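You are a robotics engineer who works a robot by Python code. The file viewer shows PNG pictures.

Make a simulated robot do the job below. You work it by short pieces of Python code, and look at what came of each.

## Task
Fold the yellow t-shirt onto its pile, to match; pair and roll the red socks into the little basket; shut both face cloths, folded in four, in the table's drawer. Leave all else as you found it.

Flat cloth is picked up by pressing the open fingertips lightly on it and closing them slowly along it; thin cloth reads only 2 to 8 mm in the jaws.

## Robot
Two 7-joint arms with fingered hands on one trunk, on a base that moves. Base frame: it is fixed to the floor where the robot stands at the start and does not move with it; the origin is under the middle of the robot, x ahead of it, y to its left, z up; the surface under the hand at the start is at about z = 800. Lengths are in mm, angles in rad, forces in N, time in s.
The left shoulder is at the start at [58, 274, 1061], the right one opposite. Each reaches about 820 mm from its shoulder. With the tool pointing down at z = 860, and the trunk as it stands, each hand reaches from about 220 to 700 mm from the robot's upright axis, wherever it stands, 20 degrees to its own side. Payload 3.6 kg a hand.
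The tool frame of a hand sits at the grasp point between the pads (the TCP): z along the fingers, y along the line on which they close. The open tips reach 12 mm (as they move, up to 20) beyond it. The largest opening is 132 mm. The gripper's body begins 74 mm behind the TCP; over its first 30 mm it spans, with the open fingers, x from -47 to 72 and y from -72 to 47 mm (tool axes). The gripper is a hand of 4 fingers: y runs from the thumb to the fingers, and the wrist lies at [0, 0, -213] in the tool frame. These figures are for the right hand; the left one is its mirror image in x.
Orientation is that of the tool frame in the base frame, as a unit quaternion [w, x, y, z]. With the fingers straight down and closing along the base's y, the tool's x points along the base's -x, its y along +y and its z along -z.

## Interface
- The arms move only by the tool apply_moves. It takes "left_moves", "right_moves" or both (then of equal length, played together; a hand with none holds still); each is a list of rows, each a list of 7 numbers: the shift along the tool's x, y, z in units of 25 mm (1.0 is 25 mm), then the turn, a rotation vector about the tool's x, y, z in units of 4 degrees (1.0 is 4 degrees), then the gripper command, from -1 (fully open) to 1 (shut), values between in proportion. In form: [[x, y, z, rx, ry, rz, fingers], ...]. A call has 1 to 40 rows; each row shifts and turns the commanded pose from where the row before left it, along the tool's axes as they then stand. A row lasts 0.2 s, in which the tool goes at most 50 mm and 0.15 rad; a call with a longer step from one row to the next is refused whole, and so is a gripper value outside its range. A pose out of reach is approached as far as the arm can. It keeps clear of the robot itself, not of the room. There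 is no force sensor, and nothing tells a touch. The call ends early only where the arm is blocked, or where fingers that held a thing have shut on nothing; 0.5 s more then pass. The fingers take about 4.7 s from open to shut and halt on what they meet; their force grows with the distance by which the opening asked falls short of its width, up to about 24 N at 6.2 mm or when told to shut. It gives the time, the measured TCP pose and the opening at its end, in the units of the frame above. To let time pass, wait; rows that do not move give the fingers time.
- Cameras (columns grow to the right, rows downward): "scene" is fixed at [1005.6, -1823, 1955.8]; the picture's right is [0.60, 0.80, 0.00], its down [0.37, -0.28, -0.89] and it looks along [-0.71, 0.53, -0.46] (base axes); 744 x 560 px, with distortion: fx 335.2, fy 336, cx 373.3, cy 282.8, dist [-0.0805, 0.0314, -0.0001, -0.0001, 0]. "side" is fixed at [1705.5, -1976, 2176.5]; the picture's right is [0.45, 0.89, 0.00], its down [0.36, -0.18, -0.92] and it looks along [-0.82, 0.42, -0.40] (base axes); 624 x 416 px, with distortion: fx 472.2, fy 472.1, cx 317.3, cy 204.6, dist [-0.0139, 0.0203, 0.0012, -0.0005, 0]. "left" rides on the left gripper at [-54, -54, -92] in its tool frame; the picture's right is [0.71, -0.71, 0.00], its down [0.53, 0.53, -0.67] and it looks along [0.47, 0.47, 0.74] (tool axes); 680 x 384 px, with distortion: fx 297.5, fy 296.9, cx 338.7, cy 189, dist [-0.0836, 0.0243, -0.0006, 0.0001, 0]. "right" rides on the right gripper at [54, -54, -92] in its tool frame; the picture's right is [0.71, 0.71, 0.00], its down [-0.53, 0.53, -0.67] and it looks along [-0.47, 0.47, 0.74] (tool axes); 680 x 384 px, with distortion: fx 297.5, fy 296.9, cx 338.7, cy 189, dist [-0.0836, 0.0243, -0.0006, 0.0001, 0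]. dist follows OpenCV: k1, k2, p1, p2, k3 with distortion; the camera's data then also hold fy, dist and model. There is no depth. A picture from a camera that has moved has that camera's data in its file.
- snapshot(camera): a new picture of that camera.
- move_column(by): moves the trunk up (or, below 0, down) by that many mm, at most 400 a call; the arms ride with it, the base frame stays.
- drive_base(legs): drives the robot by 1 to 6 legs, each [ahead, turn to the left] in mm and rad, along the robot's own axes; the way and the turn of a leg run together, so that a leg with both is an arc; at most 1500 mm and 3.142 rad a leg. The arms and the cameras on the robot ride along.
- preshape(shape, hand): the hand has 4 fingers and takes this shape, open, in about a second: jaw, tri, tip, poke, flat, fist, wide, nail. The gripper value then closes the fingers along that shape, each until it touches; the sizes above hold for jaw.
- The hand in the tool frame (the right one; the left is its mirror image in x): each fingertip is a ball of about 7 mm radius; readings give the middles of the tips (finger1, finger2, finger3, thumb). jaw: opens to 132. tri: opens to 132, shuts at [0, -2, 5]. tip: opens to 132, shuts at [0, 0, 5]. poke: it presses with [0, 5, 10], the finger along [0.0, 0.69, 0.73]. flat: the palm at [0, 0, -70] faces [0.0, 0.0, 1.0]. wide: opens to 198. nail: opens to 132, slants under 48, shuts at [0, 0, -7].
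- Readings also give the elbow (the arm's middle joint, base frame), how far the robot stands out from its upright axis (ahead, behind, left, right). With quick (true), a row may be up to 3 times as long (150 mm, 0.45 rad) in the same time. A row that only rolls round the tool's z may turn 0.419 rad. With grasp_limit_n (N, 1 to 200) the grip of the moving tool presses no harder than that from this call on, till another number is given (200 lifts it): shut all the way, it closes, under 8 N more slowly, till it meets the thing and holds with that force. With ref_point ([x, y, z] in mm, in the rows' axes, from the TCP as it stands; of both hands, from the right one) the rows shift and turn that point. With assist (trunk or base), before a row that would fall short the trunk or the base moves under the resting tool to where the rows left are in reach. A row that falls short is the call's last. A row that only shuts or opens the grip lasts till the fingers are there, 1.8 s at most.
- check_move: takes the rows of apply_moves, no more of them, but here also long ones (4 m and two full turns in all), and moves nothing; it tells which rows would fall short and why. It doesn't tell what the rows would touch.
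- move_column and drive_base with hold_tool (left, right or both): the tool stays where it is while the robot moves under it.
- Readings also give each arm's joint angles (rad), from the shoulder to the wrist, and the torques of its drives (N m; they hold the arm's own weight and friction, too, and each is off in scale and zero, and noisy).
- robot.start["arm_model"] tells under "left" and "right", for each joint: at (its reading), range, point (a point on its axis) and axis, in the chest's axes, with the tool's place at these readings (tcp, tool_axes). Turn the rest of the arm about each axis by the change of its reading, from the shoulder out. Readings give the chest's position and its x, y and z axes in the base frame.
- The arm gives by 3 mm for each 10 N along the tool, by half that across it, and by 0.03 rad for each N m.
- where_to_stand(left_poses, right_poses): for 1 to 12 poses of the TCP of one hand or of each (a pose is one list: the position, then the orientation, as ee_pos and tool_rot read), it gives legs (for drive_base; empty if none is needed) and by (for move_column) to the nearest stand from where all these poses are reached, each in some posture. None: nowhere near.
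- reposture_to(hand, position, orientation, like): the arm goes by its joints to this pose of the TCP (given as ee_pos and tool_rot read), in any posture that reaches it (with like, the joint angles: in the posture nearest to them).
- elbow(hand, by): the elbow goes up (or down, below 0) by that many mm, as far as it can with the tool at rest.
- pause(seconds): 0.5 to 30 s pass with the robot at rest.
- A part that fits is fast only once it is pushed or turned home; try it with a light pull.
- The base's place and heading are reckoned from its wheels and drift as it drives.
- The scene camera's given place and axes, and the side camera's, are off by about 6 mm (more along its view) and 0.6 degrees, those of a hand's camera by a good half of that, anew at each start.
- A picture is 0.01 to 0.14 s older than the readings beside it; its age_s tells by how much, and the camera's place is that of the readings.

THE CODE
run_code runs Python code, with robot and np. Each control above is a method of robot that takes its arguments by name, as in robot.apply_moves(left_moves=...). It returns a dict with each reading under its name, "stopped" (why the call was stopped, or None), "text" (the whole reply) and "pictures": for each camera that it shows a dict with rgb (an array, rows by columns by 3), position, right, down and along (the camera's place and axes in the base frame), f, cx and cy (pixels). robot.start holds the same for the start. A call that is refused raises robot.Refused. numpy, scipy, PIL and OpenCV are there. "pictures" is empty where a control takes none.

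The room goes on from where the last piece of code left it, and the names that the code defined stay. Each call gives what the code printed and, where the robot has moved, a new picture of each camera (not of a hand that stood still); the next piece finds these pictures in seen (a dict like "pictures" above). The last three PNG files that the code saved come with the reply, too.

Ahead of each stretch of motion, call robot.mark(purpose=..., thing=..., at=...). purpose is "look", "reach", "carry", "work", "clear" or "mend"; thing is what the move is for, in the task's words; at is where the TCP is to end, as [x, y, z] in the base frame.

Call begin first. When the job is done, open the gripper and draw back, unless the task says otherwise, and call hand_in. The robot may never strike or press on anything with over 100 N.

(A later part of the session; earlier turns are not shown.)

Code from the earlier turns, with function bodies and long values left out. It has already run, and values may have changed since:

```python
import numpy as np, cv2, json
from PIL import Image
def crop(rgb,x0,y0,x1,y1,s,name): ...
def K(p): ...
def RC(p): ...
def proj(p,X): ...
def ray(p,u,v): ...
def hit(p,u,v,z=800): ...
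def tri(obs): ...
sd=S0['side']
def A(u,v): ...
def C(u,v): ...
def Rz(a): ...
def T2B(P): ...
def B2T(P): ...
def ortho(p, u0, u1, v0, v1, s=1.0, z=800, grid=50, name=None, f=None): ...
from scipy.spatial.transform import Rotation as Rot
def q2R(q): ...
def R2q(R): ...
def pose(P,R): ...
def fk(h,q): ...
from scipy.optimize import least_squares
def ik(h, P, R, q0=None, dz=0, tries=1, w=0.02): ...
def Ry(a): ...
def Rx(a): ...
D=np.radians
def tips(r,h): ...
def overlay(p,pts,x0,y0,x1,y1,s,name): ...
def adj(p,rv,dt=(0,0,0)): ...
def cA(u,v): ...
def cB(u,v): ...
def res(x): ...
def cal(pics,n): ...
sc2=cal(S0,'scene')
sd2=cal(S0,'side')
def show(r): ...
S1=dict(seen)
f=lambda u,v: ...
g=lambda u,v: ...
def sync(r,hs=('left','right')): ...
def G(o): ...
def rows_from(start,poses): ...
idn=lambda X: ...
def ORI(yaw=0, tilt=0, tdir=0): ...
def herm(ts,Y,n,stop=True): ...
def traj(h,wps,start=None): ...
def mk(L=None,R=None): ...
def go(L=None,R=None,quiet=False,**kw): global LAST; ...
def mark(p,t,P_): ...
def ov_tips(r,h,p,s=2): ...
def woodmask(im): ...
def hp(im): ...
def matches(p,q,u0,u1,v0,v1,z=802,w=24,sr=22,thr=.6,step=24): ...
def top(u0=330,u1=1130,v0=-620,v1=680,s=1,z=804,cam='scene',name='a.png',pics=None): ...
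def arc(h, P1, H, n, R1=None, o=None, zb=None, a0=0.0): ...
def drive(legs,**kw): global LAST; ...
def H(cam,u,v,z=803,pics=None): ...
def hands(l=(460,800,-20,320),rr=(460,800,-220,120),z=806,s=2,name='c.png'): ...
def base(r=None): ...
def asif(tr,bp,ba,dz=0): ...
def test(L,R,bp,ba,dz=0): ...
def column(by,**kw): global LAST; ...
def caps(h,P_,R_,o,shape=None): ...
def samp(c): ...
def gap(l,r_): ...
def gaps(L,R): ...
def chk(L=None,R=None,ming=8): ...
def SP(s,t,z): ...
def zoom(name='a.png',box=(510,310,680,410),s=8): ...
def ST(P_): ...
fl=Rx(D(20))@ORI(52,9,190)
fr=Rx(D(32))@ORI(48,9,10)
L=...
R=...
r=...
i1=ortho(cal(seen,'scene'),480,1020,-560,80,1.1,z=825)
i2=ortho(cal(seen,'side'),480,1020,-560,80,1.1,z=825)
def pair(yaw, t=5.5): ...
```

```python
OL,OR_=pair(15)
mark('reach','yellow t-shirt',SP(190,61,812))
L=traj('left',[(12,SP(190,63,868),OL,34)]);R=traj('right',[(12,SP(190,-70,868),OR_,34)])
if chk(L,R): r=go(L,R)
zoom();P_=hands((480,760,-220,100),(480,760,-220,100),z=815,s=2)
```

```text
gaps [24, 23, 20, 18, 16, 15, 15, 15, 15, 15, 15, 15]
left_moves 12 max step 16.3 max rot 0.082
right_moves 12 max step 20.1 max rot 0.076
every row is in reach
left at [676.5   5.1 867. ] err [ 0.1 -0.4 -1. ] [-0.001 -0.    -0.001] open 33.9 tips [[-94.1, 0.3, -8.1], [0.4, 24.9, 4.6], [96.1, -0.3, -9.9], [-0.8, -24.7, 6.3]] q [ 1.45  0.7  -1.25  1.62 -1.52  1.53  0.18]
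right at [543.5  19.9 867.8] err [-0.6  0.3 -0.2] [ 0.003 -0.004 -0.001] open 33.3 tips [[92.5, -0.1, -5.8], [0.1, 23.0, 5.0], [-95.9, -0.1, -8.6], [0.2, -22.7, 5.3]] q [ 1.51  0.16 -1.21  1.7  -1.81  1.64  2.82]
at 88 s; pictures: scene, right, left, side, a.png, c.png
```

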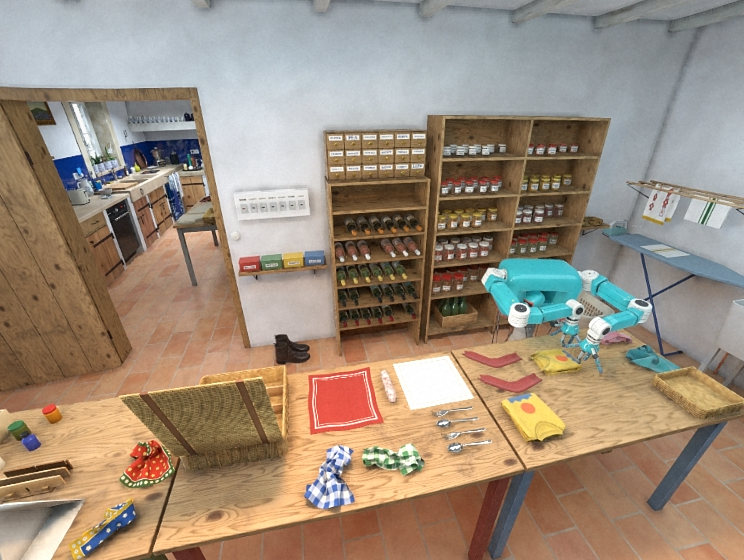

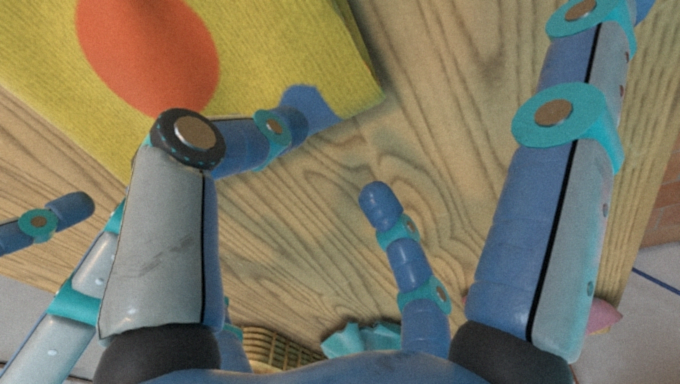

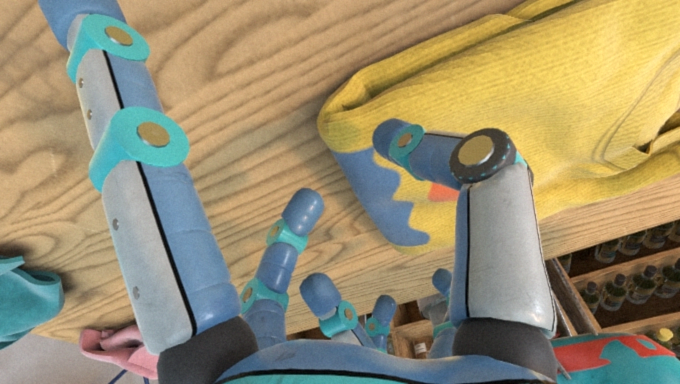

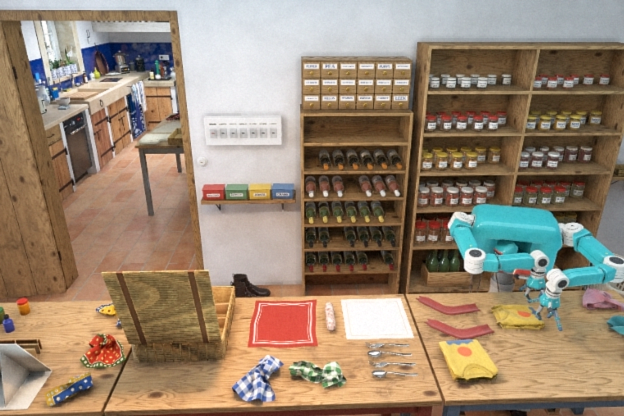

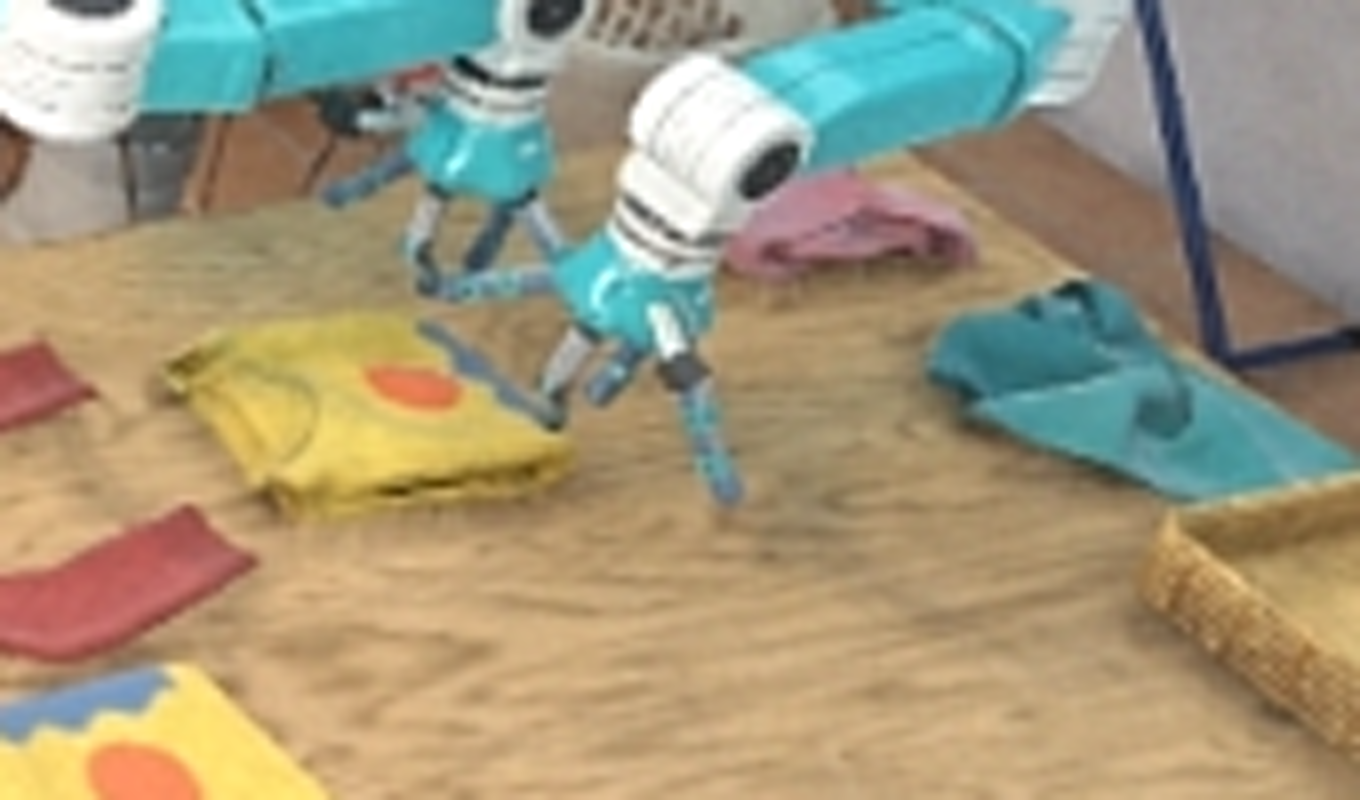

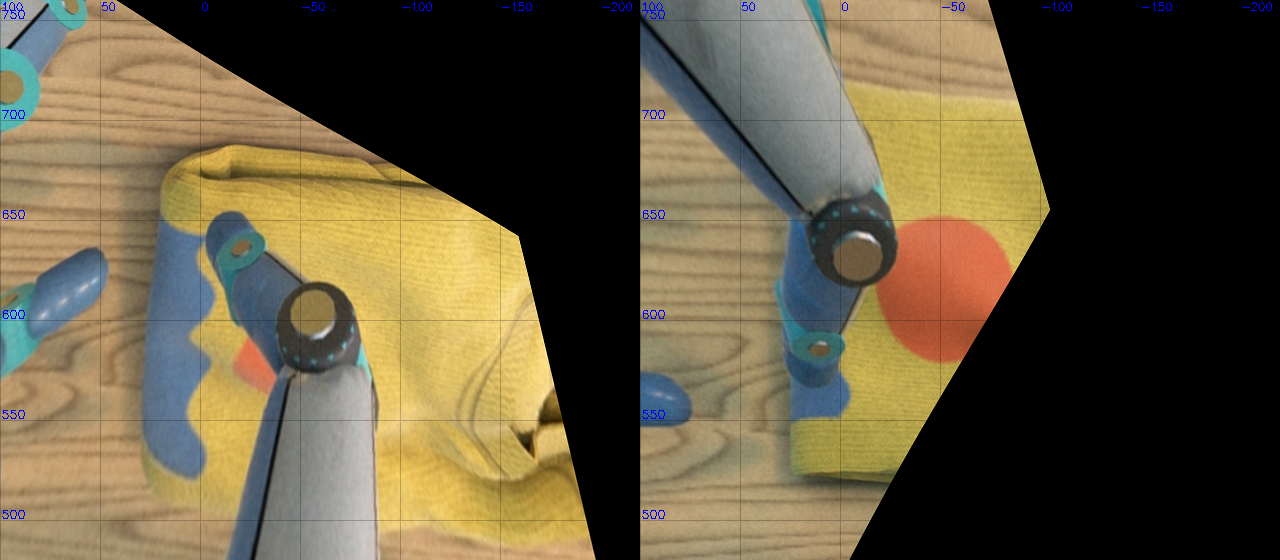

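```python
OL,OR_=pair(18)
L=traj('left',[(4,[670,1,838],OL),(8,[670,1,814.5])]);R=traj('right',[(4,[539,5,838],OR_),(8,[539,5,814.5])])
if chk(L,R):
    r=go(L,R)
    print(r['left_joint torques'],r['right_joint torques'])
    r=go(traj('left',[(8,None,None,4),(9,None,None,4)]),traj('right',[(8,None,None,4),(9,None,None,4)]),grasp_limit_n=20)
zoom()
```

```text
gaps [14, 14, 13, 13, 13, 13, 13, 13]
left_moves 8 max step 10.3 max rot 0.018
right_moves 8 max step 11.2 max rot 0.018
every row is in reach
left at [ 6.704e+02 -1.000e-01  8.172e+02] err [ 0.4 -1.1  2.7] [-0.006 -0.004 -0.003] open 34.7 tips [[-94.1, 0.3, -8.1], [0.4, 24.9, 4.6], [96.1, -0.3, -9.9], [0.3, -22.5, 4.6]] q [ 1.38  0.66 -1.3   1.6  -1.6   1.45  0.23]
right at [538.5   5.8 818.3] err [-0.5  0.8  3.8] [ 0.    -0.004  0.007] open 34.7 tips [[92.5, -0.1, -5.8], [0.1, 23.0, 5.0], [-95.9, -0.1, -8.6], [0.2, -22.7, 5.3]] q [ 1.42  0.18 -1.3   1.74 -1.9   1.57  2.76]
[11.31, 3.42, 3.3, 0.63, 0.01, 0.2, -0.07] [9.82, 1.54, 2.89, 0.68, -0.11, -0.28, -0.1]
left at [6.701e+02 5.000e-01 8.157e+02] err [ 0.1 -0.5  1.2] [-0.002  0.002 -0.003] open 15.4 tips [[-84.2, -0.7, 0.8], [-0.1, 7.8, 1.6], [76.7, -0.2, 2.6], [-0.1, -8.7, 2.3]] q [ 1.38  0.66 -1.3   1.6  -1.6   1.45  0.23]
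right at [538.8   5.7 816.7] err [-0.2  0.7  2.2] [ 0.004 -0.003  0.007] open 15.1 tips [[80.4, -0.3, 1.4], [-0.7, 6.5, 2.2], [-81.7, -0.1, 1.3], [-0.2, -9.1, 1.9]] q [ 1.42  0.18 -1.3   1.74 -1.9   1.56  2.76]
at 93 s; pictures: scene, right, left, side, a.png
```

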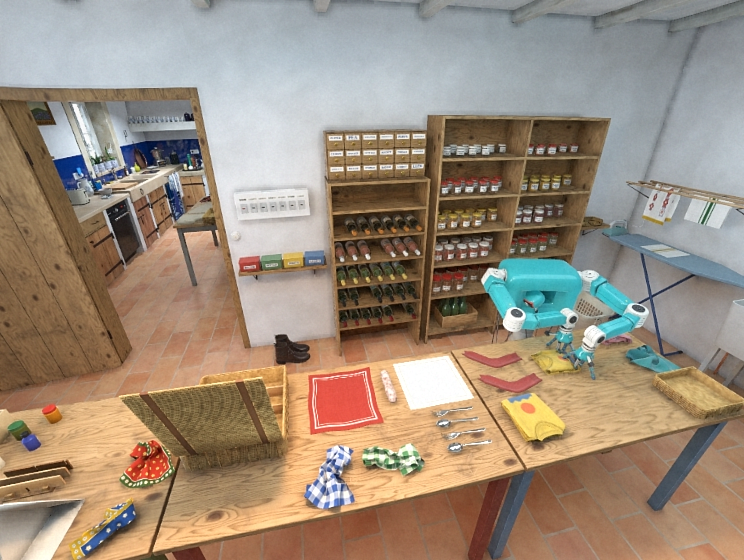

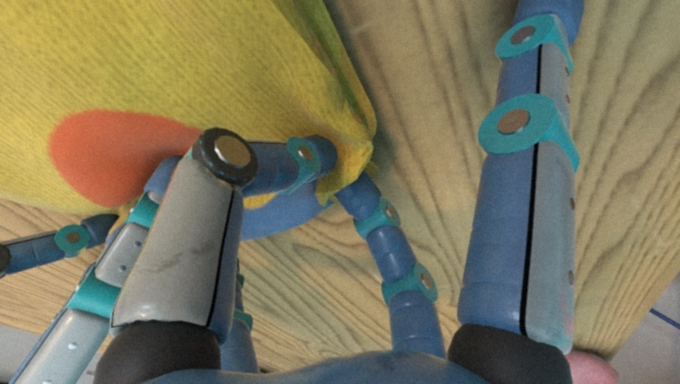

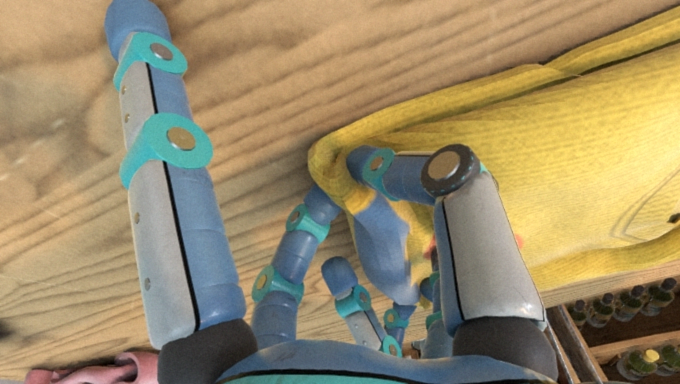

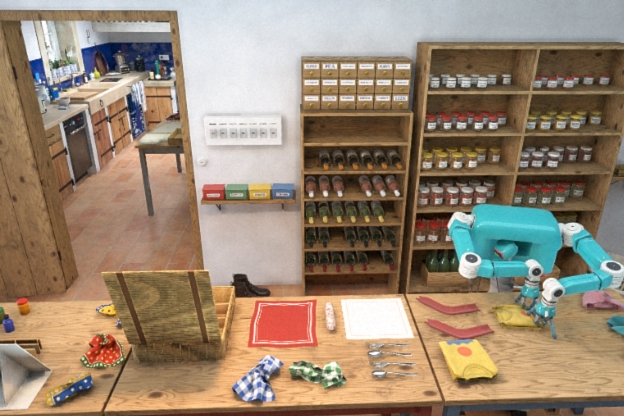

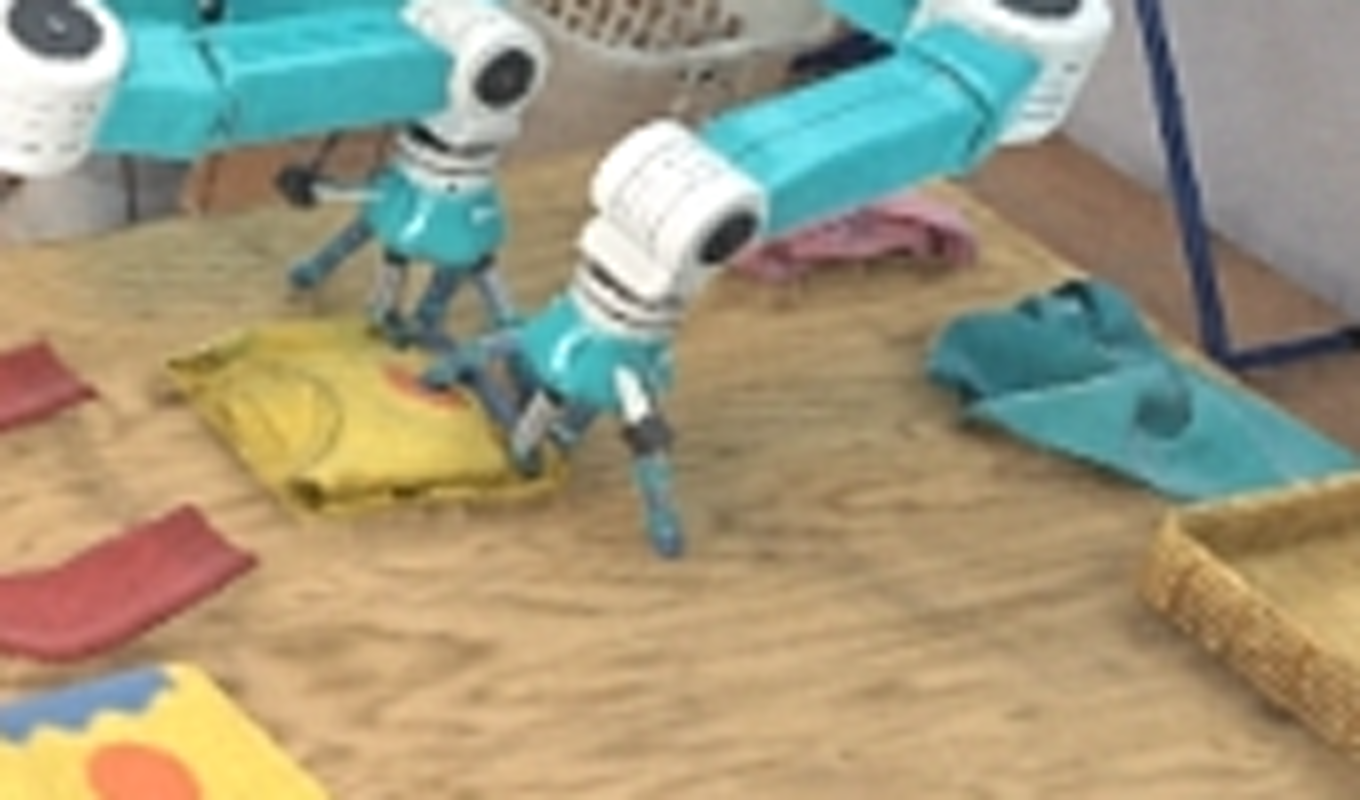

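```python
def PAIR(C_,psi,phi,splay=0,half=65.5,ol=None,or_=None,psi0=-1.7):
    n=Rz(D(psi))@[1,0,0];f=Rz(D(psi-90))@[1,0,0]
    Rt=Rot.from_rotvec(-n*D(phi)).as_matrix();Rr=Rz(D(psi-psi0));out=[]
    for sg,O_ in ((1,OL if ol is None else ol),(-1,OR_ if or_ is None else or_)):
        Rs=Rot.from_rotvec(-f*sg*D(splay)).as_matrix()
        out.append((np.array(C_,float)+sg*half*n,Rt@Rs@Rr@O_))
    return out
t_=PAIR([0,0,0],90,40,10);print(t_[0][0],t_[0][1][:,2].round(2),t_[1][1][:,2].round(2))
def ptraj(wps,start,**kw):
    # wps: (row,C,psi,phi,splay,opening)
    ts=[0]+[w[0] for w in wps];Y=[np.r_[start[0],start[1:4]]]+[np.r_[w[1],w[2:5]] for w in wps];n=ts[-1]
    yy=herm(ts,Y,n);oo=np.interp(np.arange(1,n+1),ts,[start[4]]+[w[5] for w in wps]);L=[];R=[]
    for y,o in zip(yy,oo):
        a,b=PAIR(y[:3],*y[3:],**kw);L.append((*a,o));R.append((*b,o))
    return L,R
PS=([604.5,3,814.5],-1.7,0,0,4)
W=[(4,[604,-2,850],-1.7,2,0,0),(14,[598,-50,1000],4,12,2,0)]
L,R=ptraj(W,PS)
mark('carry','yellow t-shirt',[780,-403,860])
if chk(L,R): r=go(L,R);PS=W[-1][1:]
zoom(box=(490,270,660,400))
```

```text
[4.01071827e-15 6.55000000e+01 0.00000000e+00] [ 0.64 -0.26 -0.72] [ 0.6   0.26 -0.76]
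gaps [16, 16, 16, 16, 16, 16, 16, 17, 17, 17, 17, 17, 17, 17]
left_moves 14 max step 21.0 max rot 0.028
right_moves 14 max step 21.6 max rot 0.029
every row is in reach
left at [663.  -45.5 999.8] err [-0.4 -0.1 -0.2] [ 0.002 -0.002  0.   ] open 14.0 tips [[-84.2, -0.7, 0.8], [-0.7, 7.6, 1.7], [74.9, -0.1, 3.5], [0.2, -8.6, 3.3]] q [ 1.6   0.71 -1.06  1.59 -1.35  1.55  0.36]
right at [ 532.1  -54.1 1000.4] err [-0.6  0.5  0.4] [0.003 0.003 0.004] open 14.6 tips [[80.4, -0.3, 1.4], [-0.3, 6.3, 0.9], [-83.8, 0.7, 0.9], [0.3, -9.0, 3.0]] q [ 1.94  0.42 -1.25  1.83 -1.39  1.69  2.66]
at 96 s; pictures: scene, right, left, side, a.png
```

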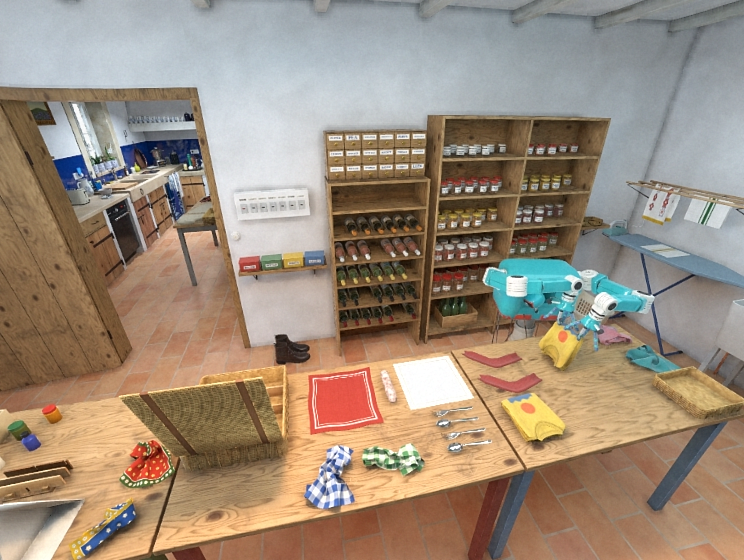

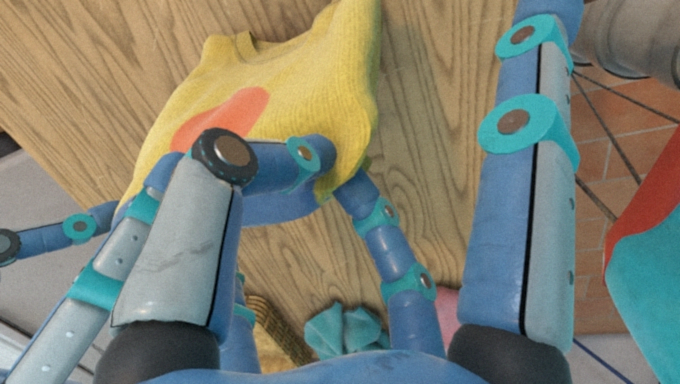

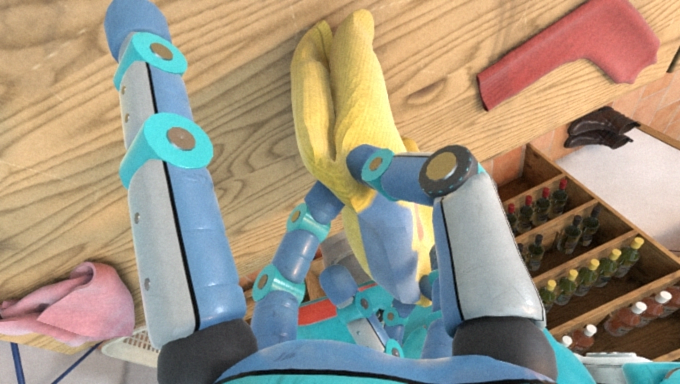

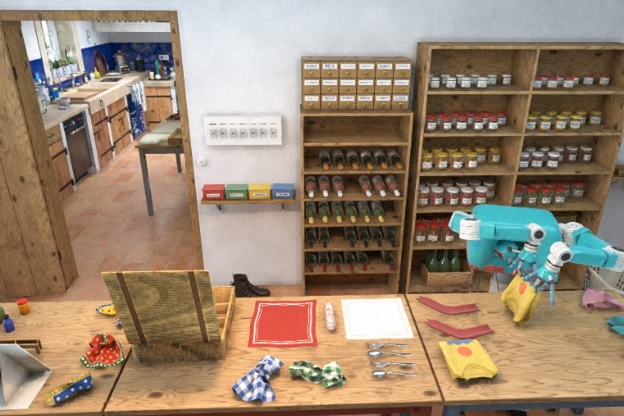

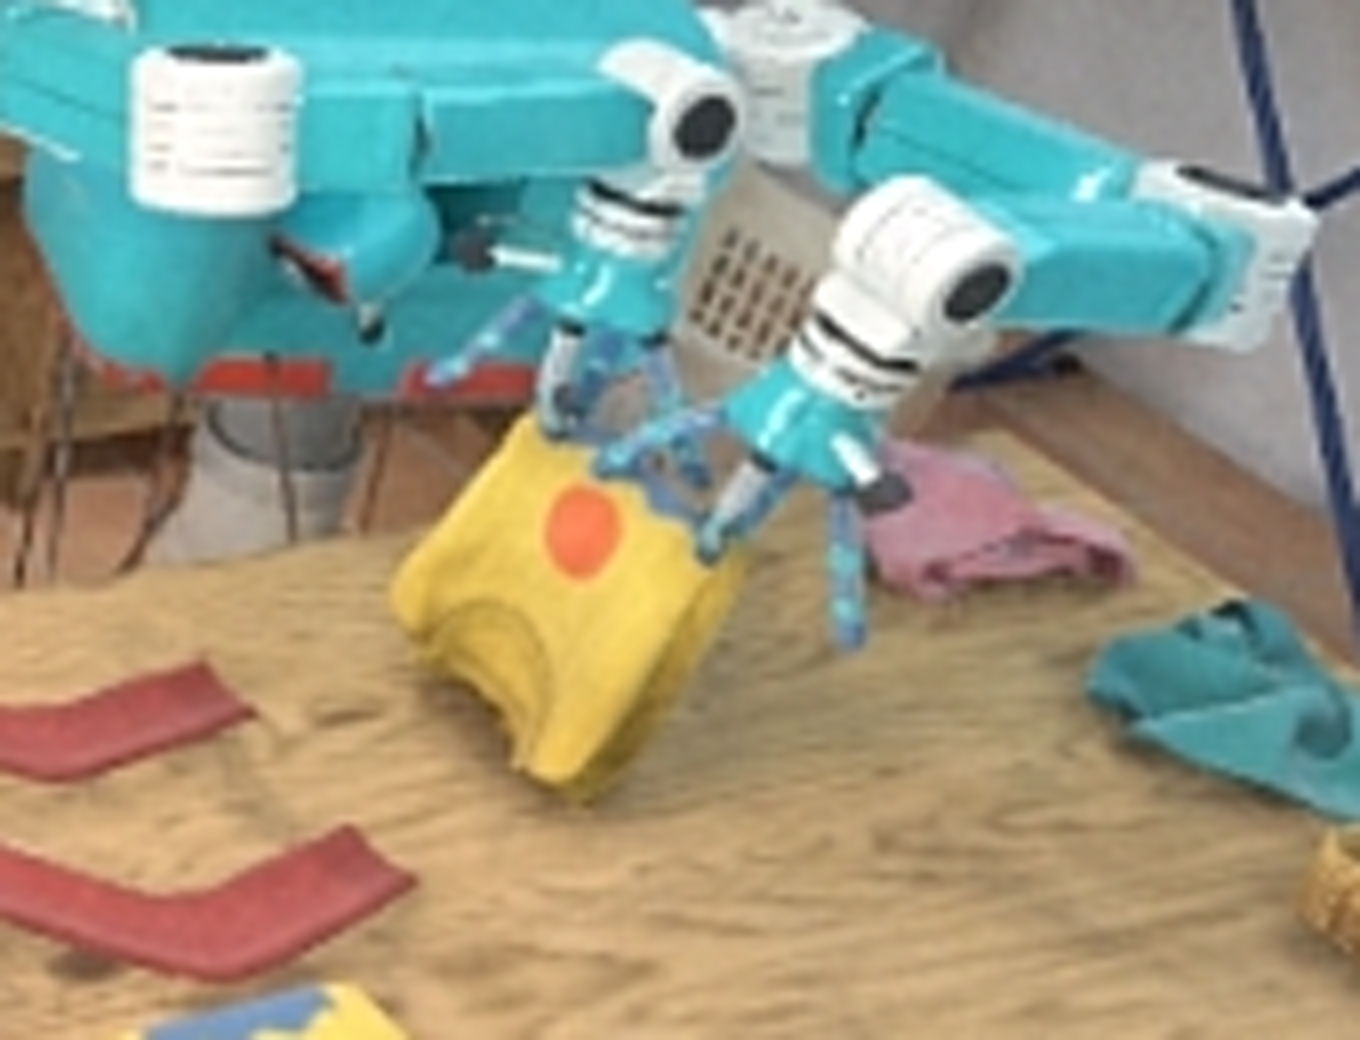

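```python
W=[(16,[668,-100,1070],76,35,8,0)]
L,R=ptraj(W,PS)
if chk(L,R): r=go(L,R);PS=W[-1][1:]
zoom(box=(490,260,660,390))
def seq(ws):
    L=[];R=[]
    for w in ws:
        a,b=PAIR(*w);L.append((*a,0));R.append((*b,0))
    return L,R
for bp,ba in (((185,-200),-10),((190,-205),-13),((195,-210),-16)):
  for um in (935,955,975):
    print(bp,ba,um,test(*seq([([um,-403,1060],90,62,16),([um-10,-403,1010],90,60,16),([840,-403,910],90,45,12),([780,-403,860],90,30,6)]),bp,ba))
```

```text
gaps [17, 17, 18, 18, 18, 19, 19, 19, 20, 20, 21, 21, 21, 22, 22, 22]
left_moves 16 max step 7.1 max rot 0.12
right_moves 16 max step 16.9 max rot 0.127
every row is in reach
left at [ 683.4  -35.8 1069.7] err [-0.5  0.7 -0.3] [ 0.004 -0.002 -0.004] open 13.7 tips [[-84.2, -0.7, 0.8], [-0.4, 6.3, 1.4], [74.9, -0.1, 3.5], [-0.3, -9.7, 3.2]] q [ 1.73  0.87 -1.08  2.03 -1.87  1.48  1.87]
right at [ 652.6 -162.7 1070.1] err [0.5 0.9 0.1] [ 0.    -0.001  0.006] open 14.3 tips [[81.1, 0.6, 2.0], [-0.3, 6.3, 0.9], [-83.8, 0.7, 0.9], [0.3, -9.0, 3.0]] q [ 1.78  0.87 -1.14  1.93 -1.75  1.37  1.04]
(185, -200) -10 935 every row is in reach
(185, -200) -10 955 every row is in reach
(185, -200) -10 975 right hand would fall short: row 1, 2 (row 1: the arm is stretched; short by 20.0 mm and 0.035 rad; another posture of the arm reaches the last pose; with assist the robot looks for a place from which the rows are in reach)
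(190, -205) -13 935 every row is in reach
(190, -205) -13 955 right hand would fall short: row 1 (row 1: the arm is stretched; short by 7.0 mm and 0.017 rad; another posture of the arm reaches the last pose; with assist the robot looks for a place from which the rows are in reach)
(190, -205) -13 975 right hand would fall short: row 1, 2 (row 1: the arm is stretched; short by 30.0 mm and 0.052 rad; another posture of the arm reaches the last pose; with assist the robot looks for a place from which the rows are in reach)
(195, -210) -16 935 every row is in reach
(195, -210) -16 955 right hand would fall short: row 1, 2 (row 1: the arm is stretched; short by 17.0 mm and 0.035 rad; another posture of the arm reaches the last pose; with assist the robot looks for a place from which the rows are in reach)
(195, -210) -16 975 right hand would fall short: row 1, 2 (row 1: the arm is stretched; short by 40.0 mm and 0.07 rad; another posture of the arm reaches the last pose; with assist the robot looks for a place from which the rows are in reach)
at 101 s; pictures: scene, right, left, side, a.png
```

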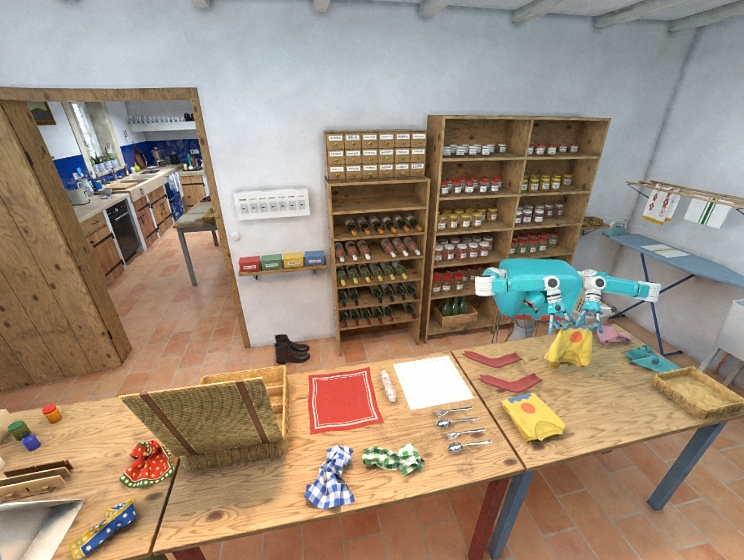

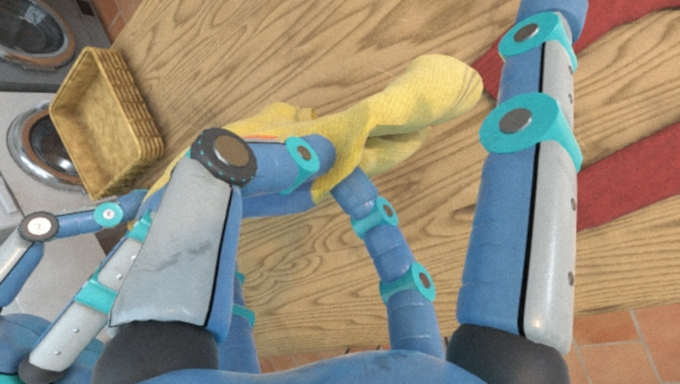

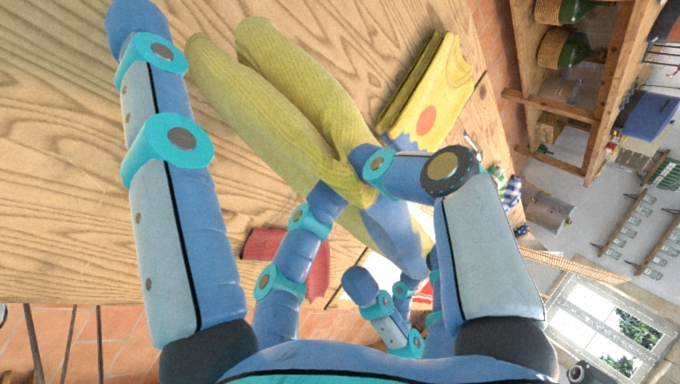

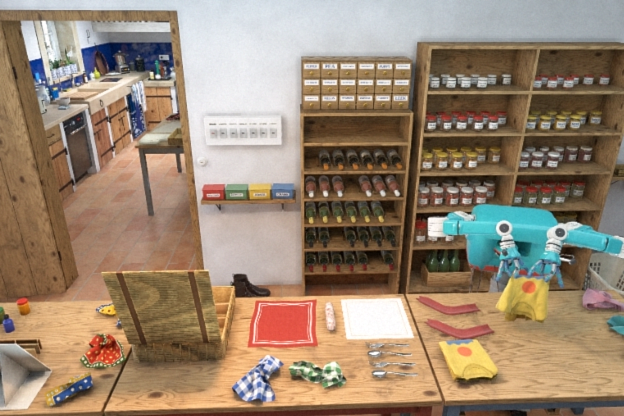

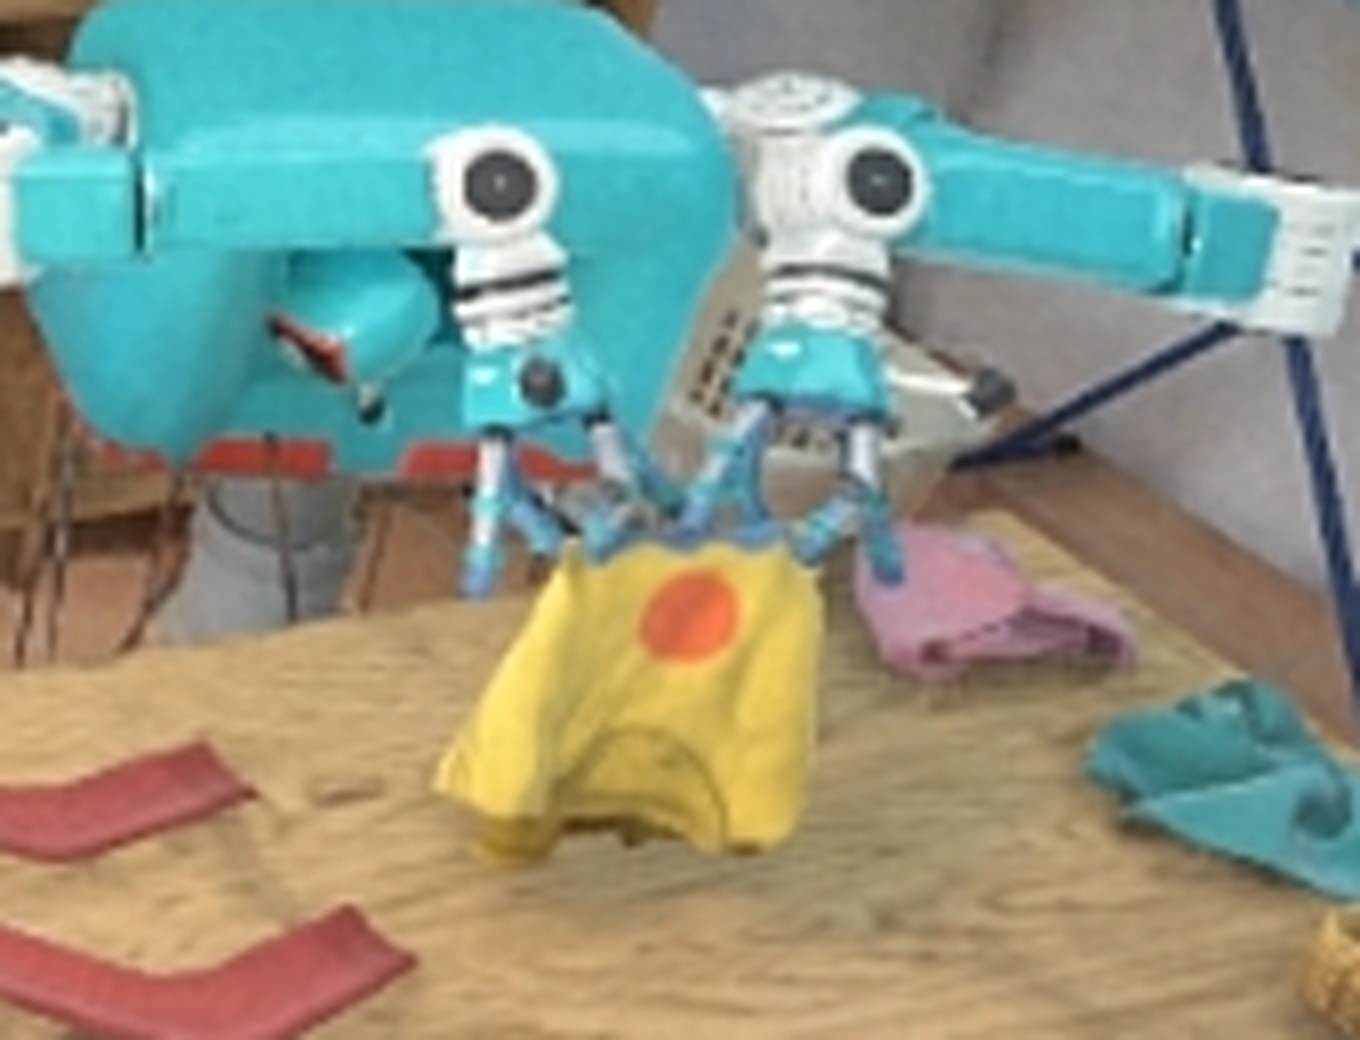

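```python
S11=dict(seen)
crop(seen['side']['rgb'],480,255,570,335,12,'a.png');crop(seen['right']['rgb'],200,20,540,240,3.5,'b.png');crop(seen['left']['rgb'],160,0,520,260,3.5,'c.png')
```

```text
at 101 s; pictures: a.png, b.png, c.png
```

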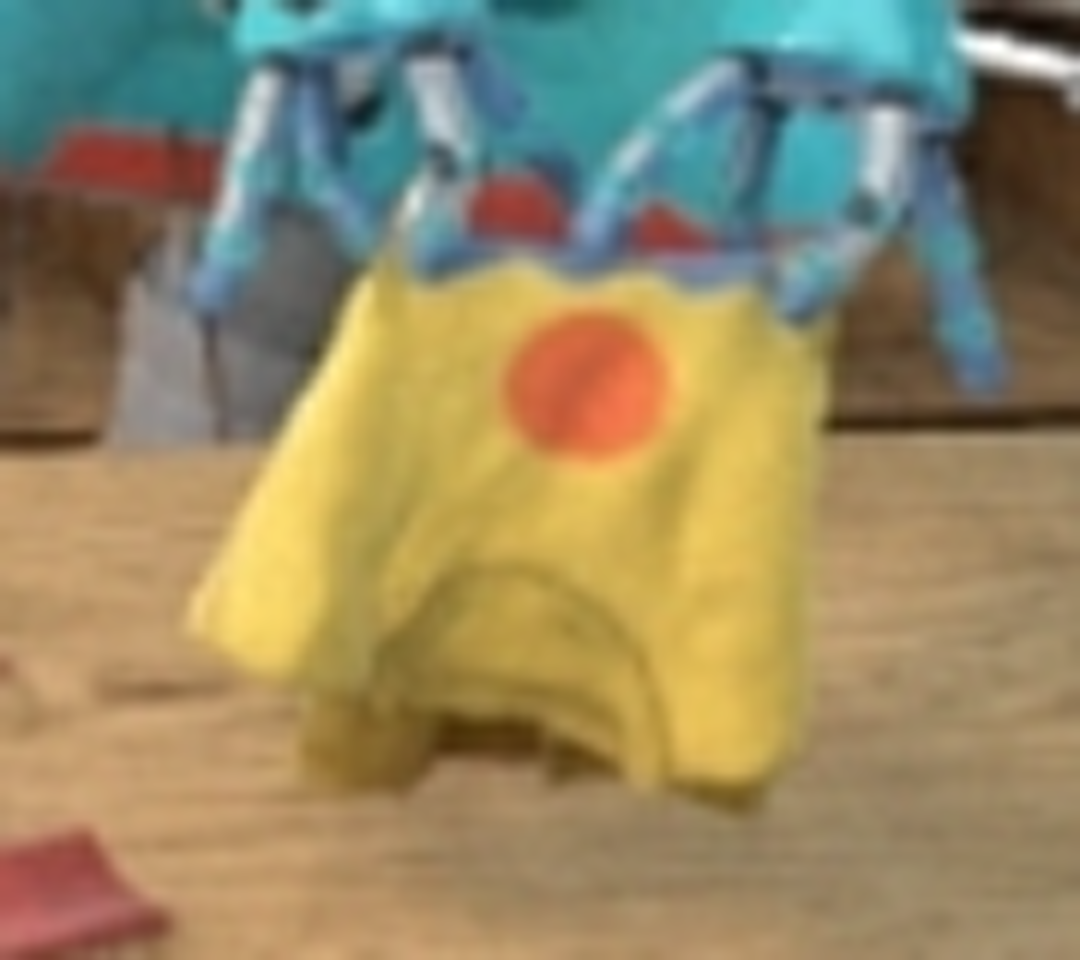

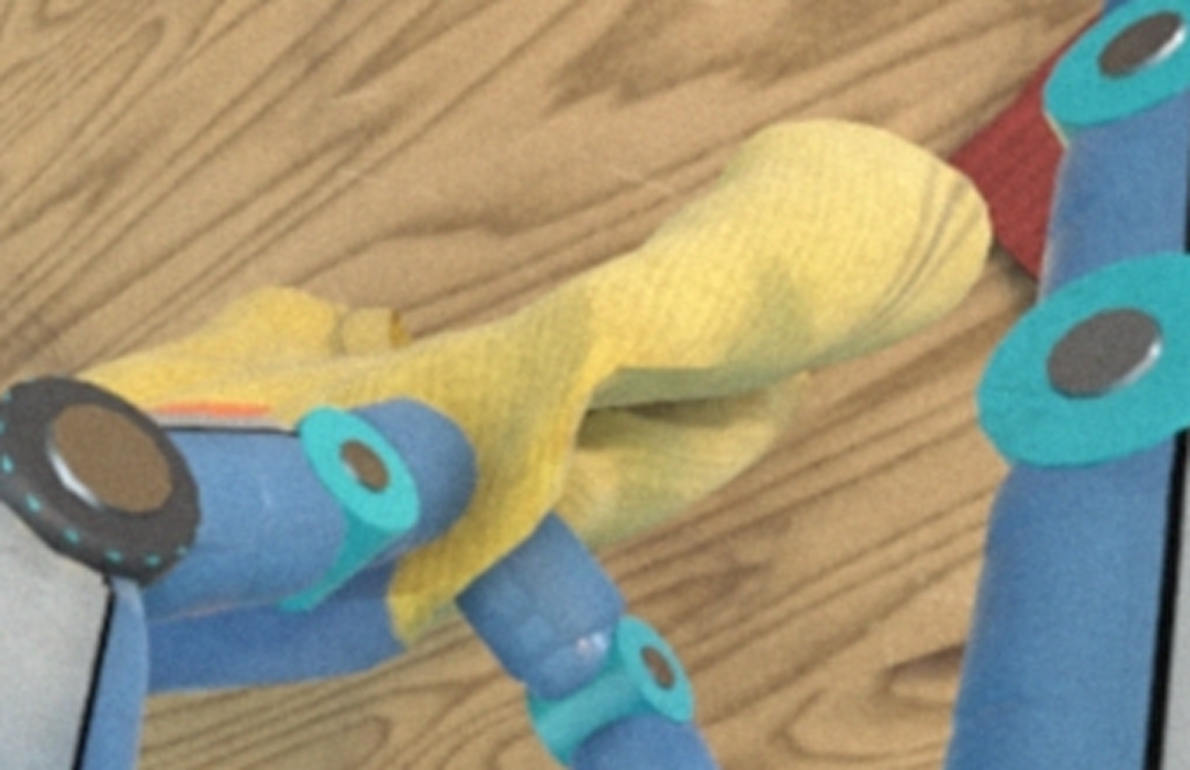

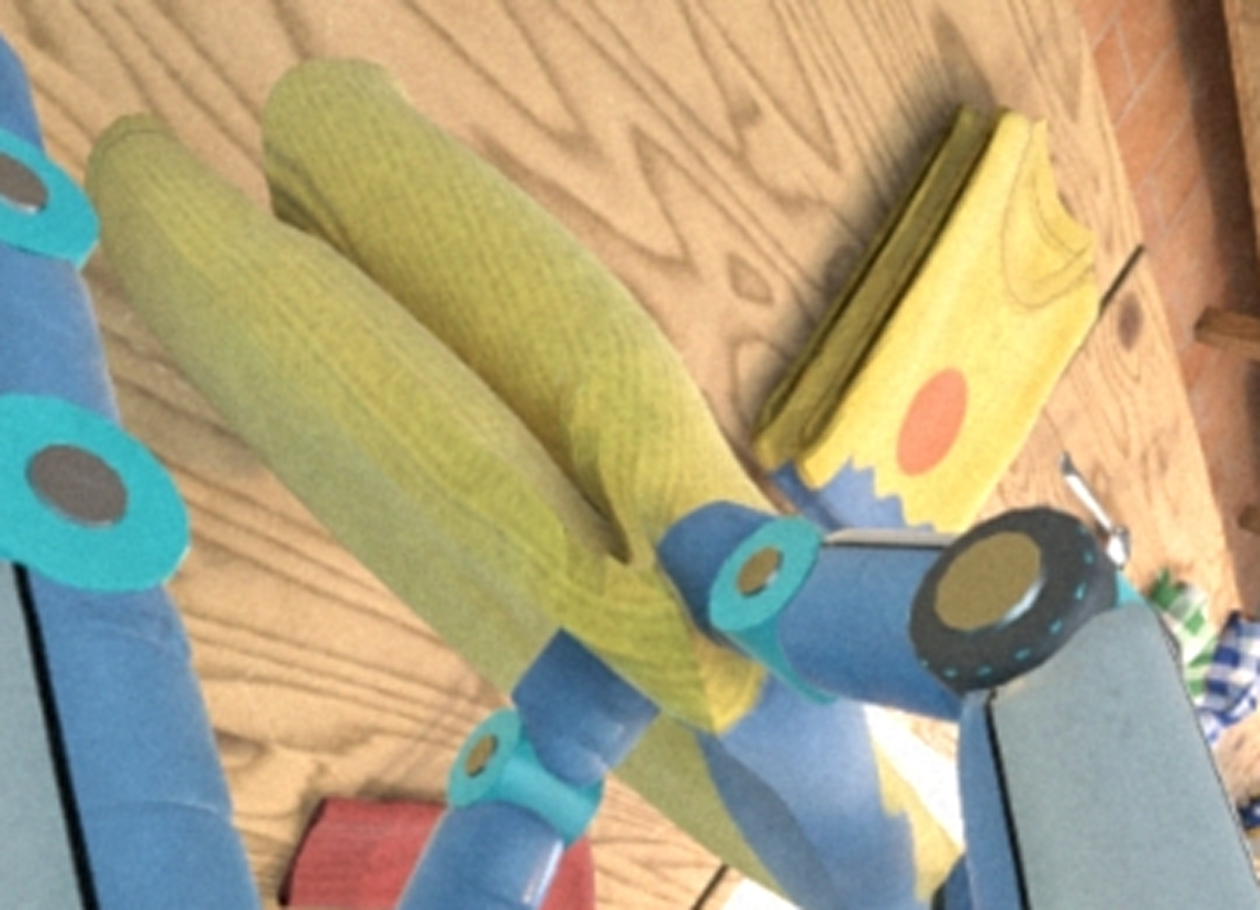

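```python
a=cal(S11,'scene');b=cal(S11,'side')
f=lambda u,v:(490+u/8-.5,260+v/8-.5);g=lambda u,v:(480+u/12-.5,255+v/12-.5);fr_=lambda u,v:(200+u/3.5-.5,20+v/3.5-.5);fl_=lambda u,v:(160+u/3.5-.5,v/3.5-.5)
for n,o in [('R shoulder',[(a,*f(437,775)),(b,*g(190,622)),(S11['right'],*fr_(975,195))]),('L collar',[(a,*f(720,850)),(b,*g(660,788)),(S11['right'],*fr_(345,312))]),('L shoulder',[(a,*f(795,830)),(b,*g(790,765)),(S11['left'],*fl_(320,62))]),('R hem',[(a,*f(480,855)),(b,*g(305,770)),(S11['right'],*fr_(805,378))]),('L hem',[(b,*g(760,805)),(S11['left'],*fl_(125,118))]),
  ('pile sun',[(sc2,*A(351,472)),(sd2,*C(579,406)),(S11['left'],*fl_(932,420))]),('pile nearL',[(sc2,*A(376,412)),(sd2,*C(626,359)),(S11['left'],*fl_(812,480))]),('pile farL',[(sc2,*A(502,540)),(sd2,*C(711,478)),(S11['left'],*fl_(1005,112))]),('pile collarR',[(sc2,*A(405,603)),(sd2,*C(585,520)),(S11['left'],*fl_(1090,235))])]:
    X,e=tri(o);print(n,B2T(X).round(),np.round(e,1))
def sim(legs,b=None,a=None):
    b0,a0=base();b=b0[:2] if b is None else np.array(b,float);a=a0 if a is None else a;c=b+55*np.array([np.cos(a),np.sin(a)]);out=[]
    for d,t in legs:
        for i in range(20):
            a+=t/40;c=c+d/20*np.array([np.cos(a),np.sin(a)]);a+=t/40;out.append(np.r_[c-55*np.array([np.cos(a),np.sin(a)]),np.degrees(a)])
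    return np.array(out)
def corners(p):
    Rm=Rz(D(p[2]))[:2,:2];return np.array([p[:2]+Rm@c for c in ([250,215],[250,-215],[-255,215],[-255,-215],[125,0],[100,190],[100,-190])])
def plan(tgt,f_,x0):
    s=least_squares(lambda x:np.r_[(sim(f_(x))[-1]-tgt)*[1,1,10],1e-3*(x-x0)],x0);return f_(s.x)
legs=plan([186,-203,-8],lambda x:[[-x[0],D(x[1])],[-120,0],[0,D(x[2])],[x[3],0],[x[4],D(x[5])]] ,np.array([150,50,-62,200,80,18.]))
print(np.round(legs,3));p=sim(legs);print(p[19::20].round());cs=np.array([corners(q) for q in p]);print('min u',cs[...,0].min(),'cables max u',cs[:,4:,0].max(),corners(p[-1]).round())
```

```text
R shoulder [ 675. -228.  935.] [3.1 3.9 1.8]
L collar [737. -69. 899.] [0.7 1.2 1.2]
L shoulder [746. -31. 914.] [0.5 1.4 1.9]
R hem [ 661. -167.  853.] [1.8 4.7 6.5]
L hem [715. -17. 872.] [0.7 0.7]
pile sun [ 849. -414.  840.] [1.6 1.4 0.5]
pile nearL [ 782. -342.  845.] [2.6 3.5 6.1]
pile farL [ 966. -321.  844.] [1.3 1.9 1.3]
pile collarR [ 999. -458.  833.] [0.9 1.  0.1]
[[-152.51     0.855]
 [-120.       0.   ]
 [   0.      -1.177]
 [ 199.641    0.   ]
 [  78.873    0.466]]
[[  58.  -33.   33.]
 [ -43.  -98.   33.]
 [ -42.  -37.  -35.]
 [ 122. -151.  -35.]
 [ 186. -203.   -8.]]
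min u -373.73240857909536 cables max u 332.4736640050137 [[ 463.  -25.]
 [ 404. -451.]
 [ -37.   45.]
 [ -96. -380.]
 [ 310. -220.]
 [ 311.  -29.]
 [ 259. -405.]]
at 101 s; pictures: none, as the robot has not moved
```

```python
b0,a0=base()
r=drive(legs)
zoom(box=(450,260,620,440),s=6)
print([(B2T(r[h+'_ee_pos'])).round() for h in ('left','right')])
```

```text
t 110.5 stopped None base [87.7, -268.2, -0.554] T [ 188.5 -210. ]
left [ 676.6 -202.4 1069.8] z [ 0.56 -0.28 -0.78] y [-0.82 -0.26 -0.5 ] open 13.4 tip q [1.724, 0.866, -1.086, 2.028, -1.878, 1.485, 1.881] elb [ 568.  141. 1189.]
right [ 664.2 -332.1 1070.3] z [ 0.55  0.18 -0.82] y [-0.77 -0.27 -0.58] open 14.3 tip q [1.789, 0.871, -1.161, 1.934, -1.744, 1.36, 1.042] elb [ 456. -642. 1205.]
[array([ 677., -202., 1070.]), array([ 664., -332., 1070.])]
at 111 s; pictures: scene, right, left, side, a.png
```

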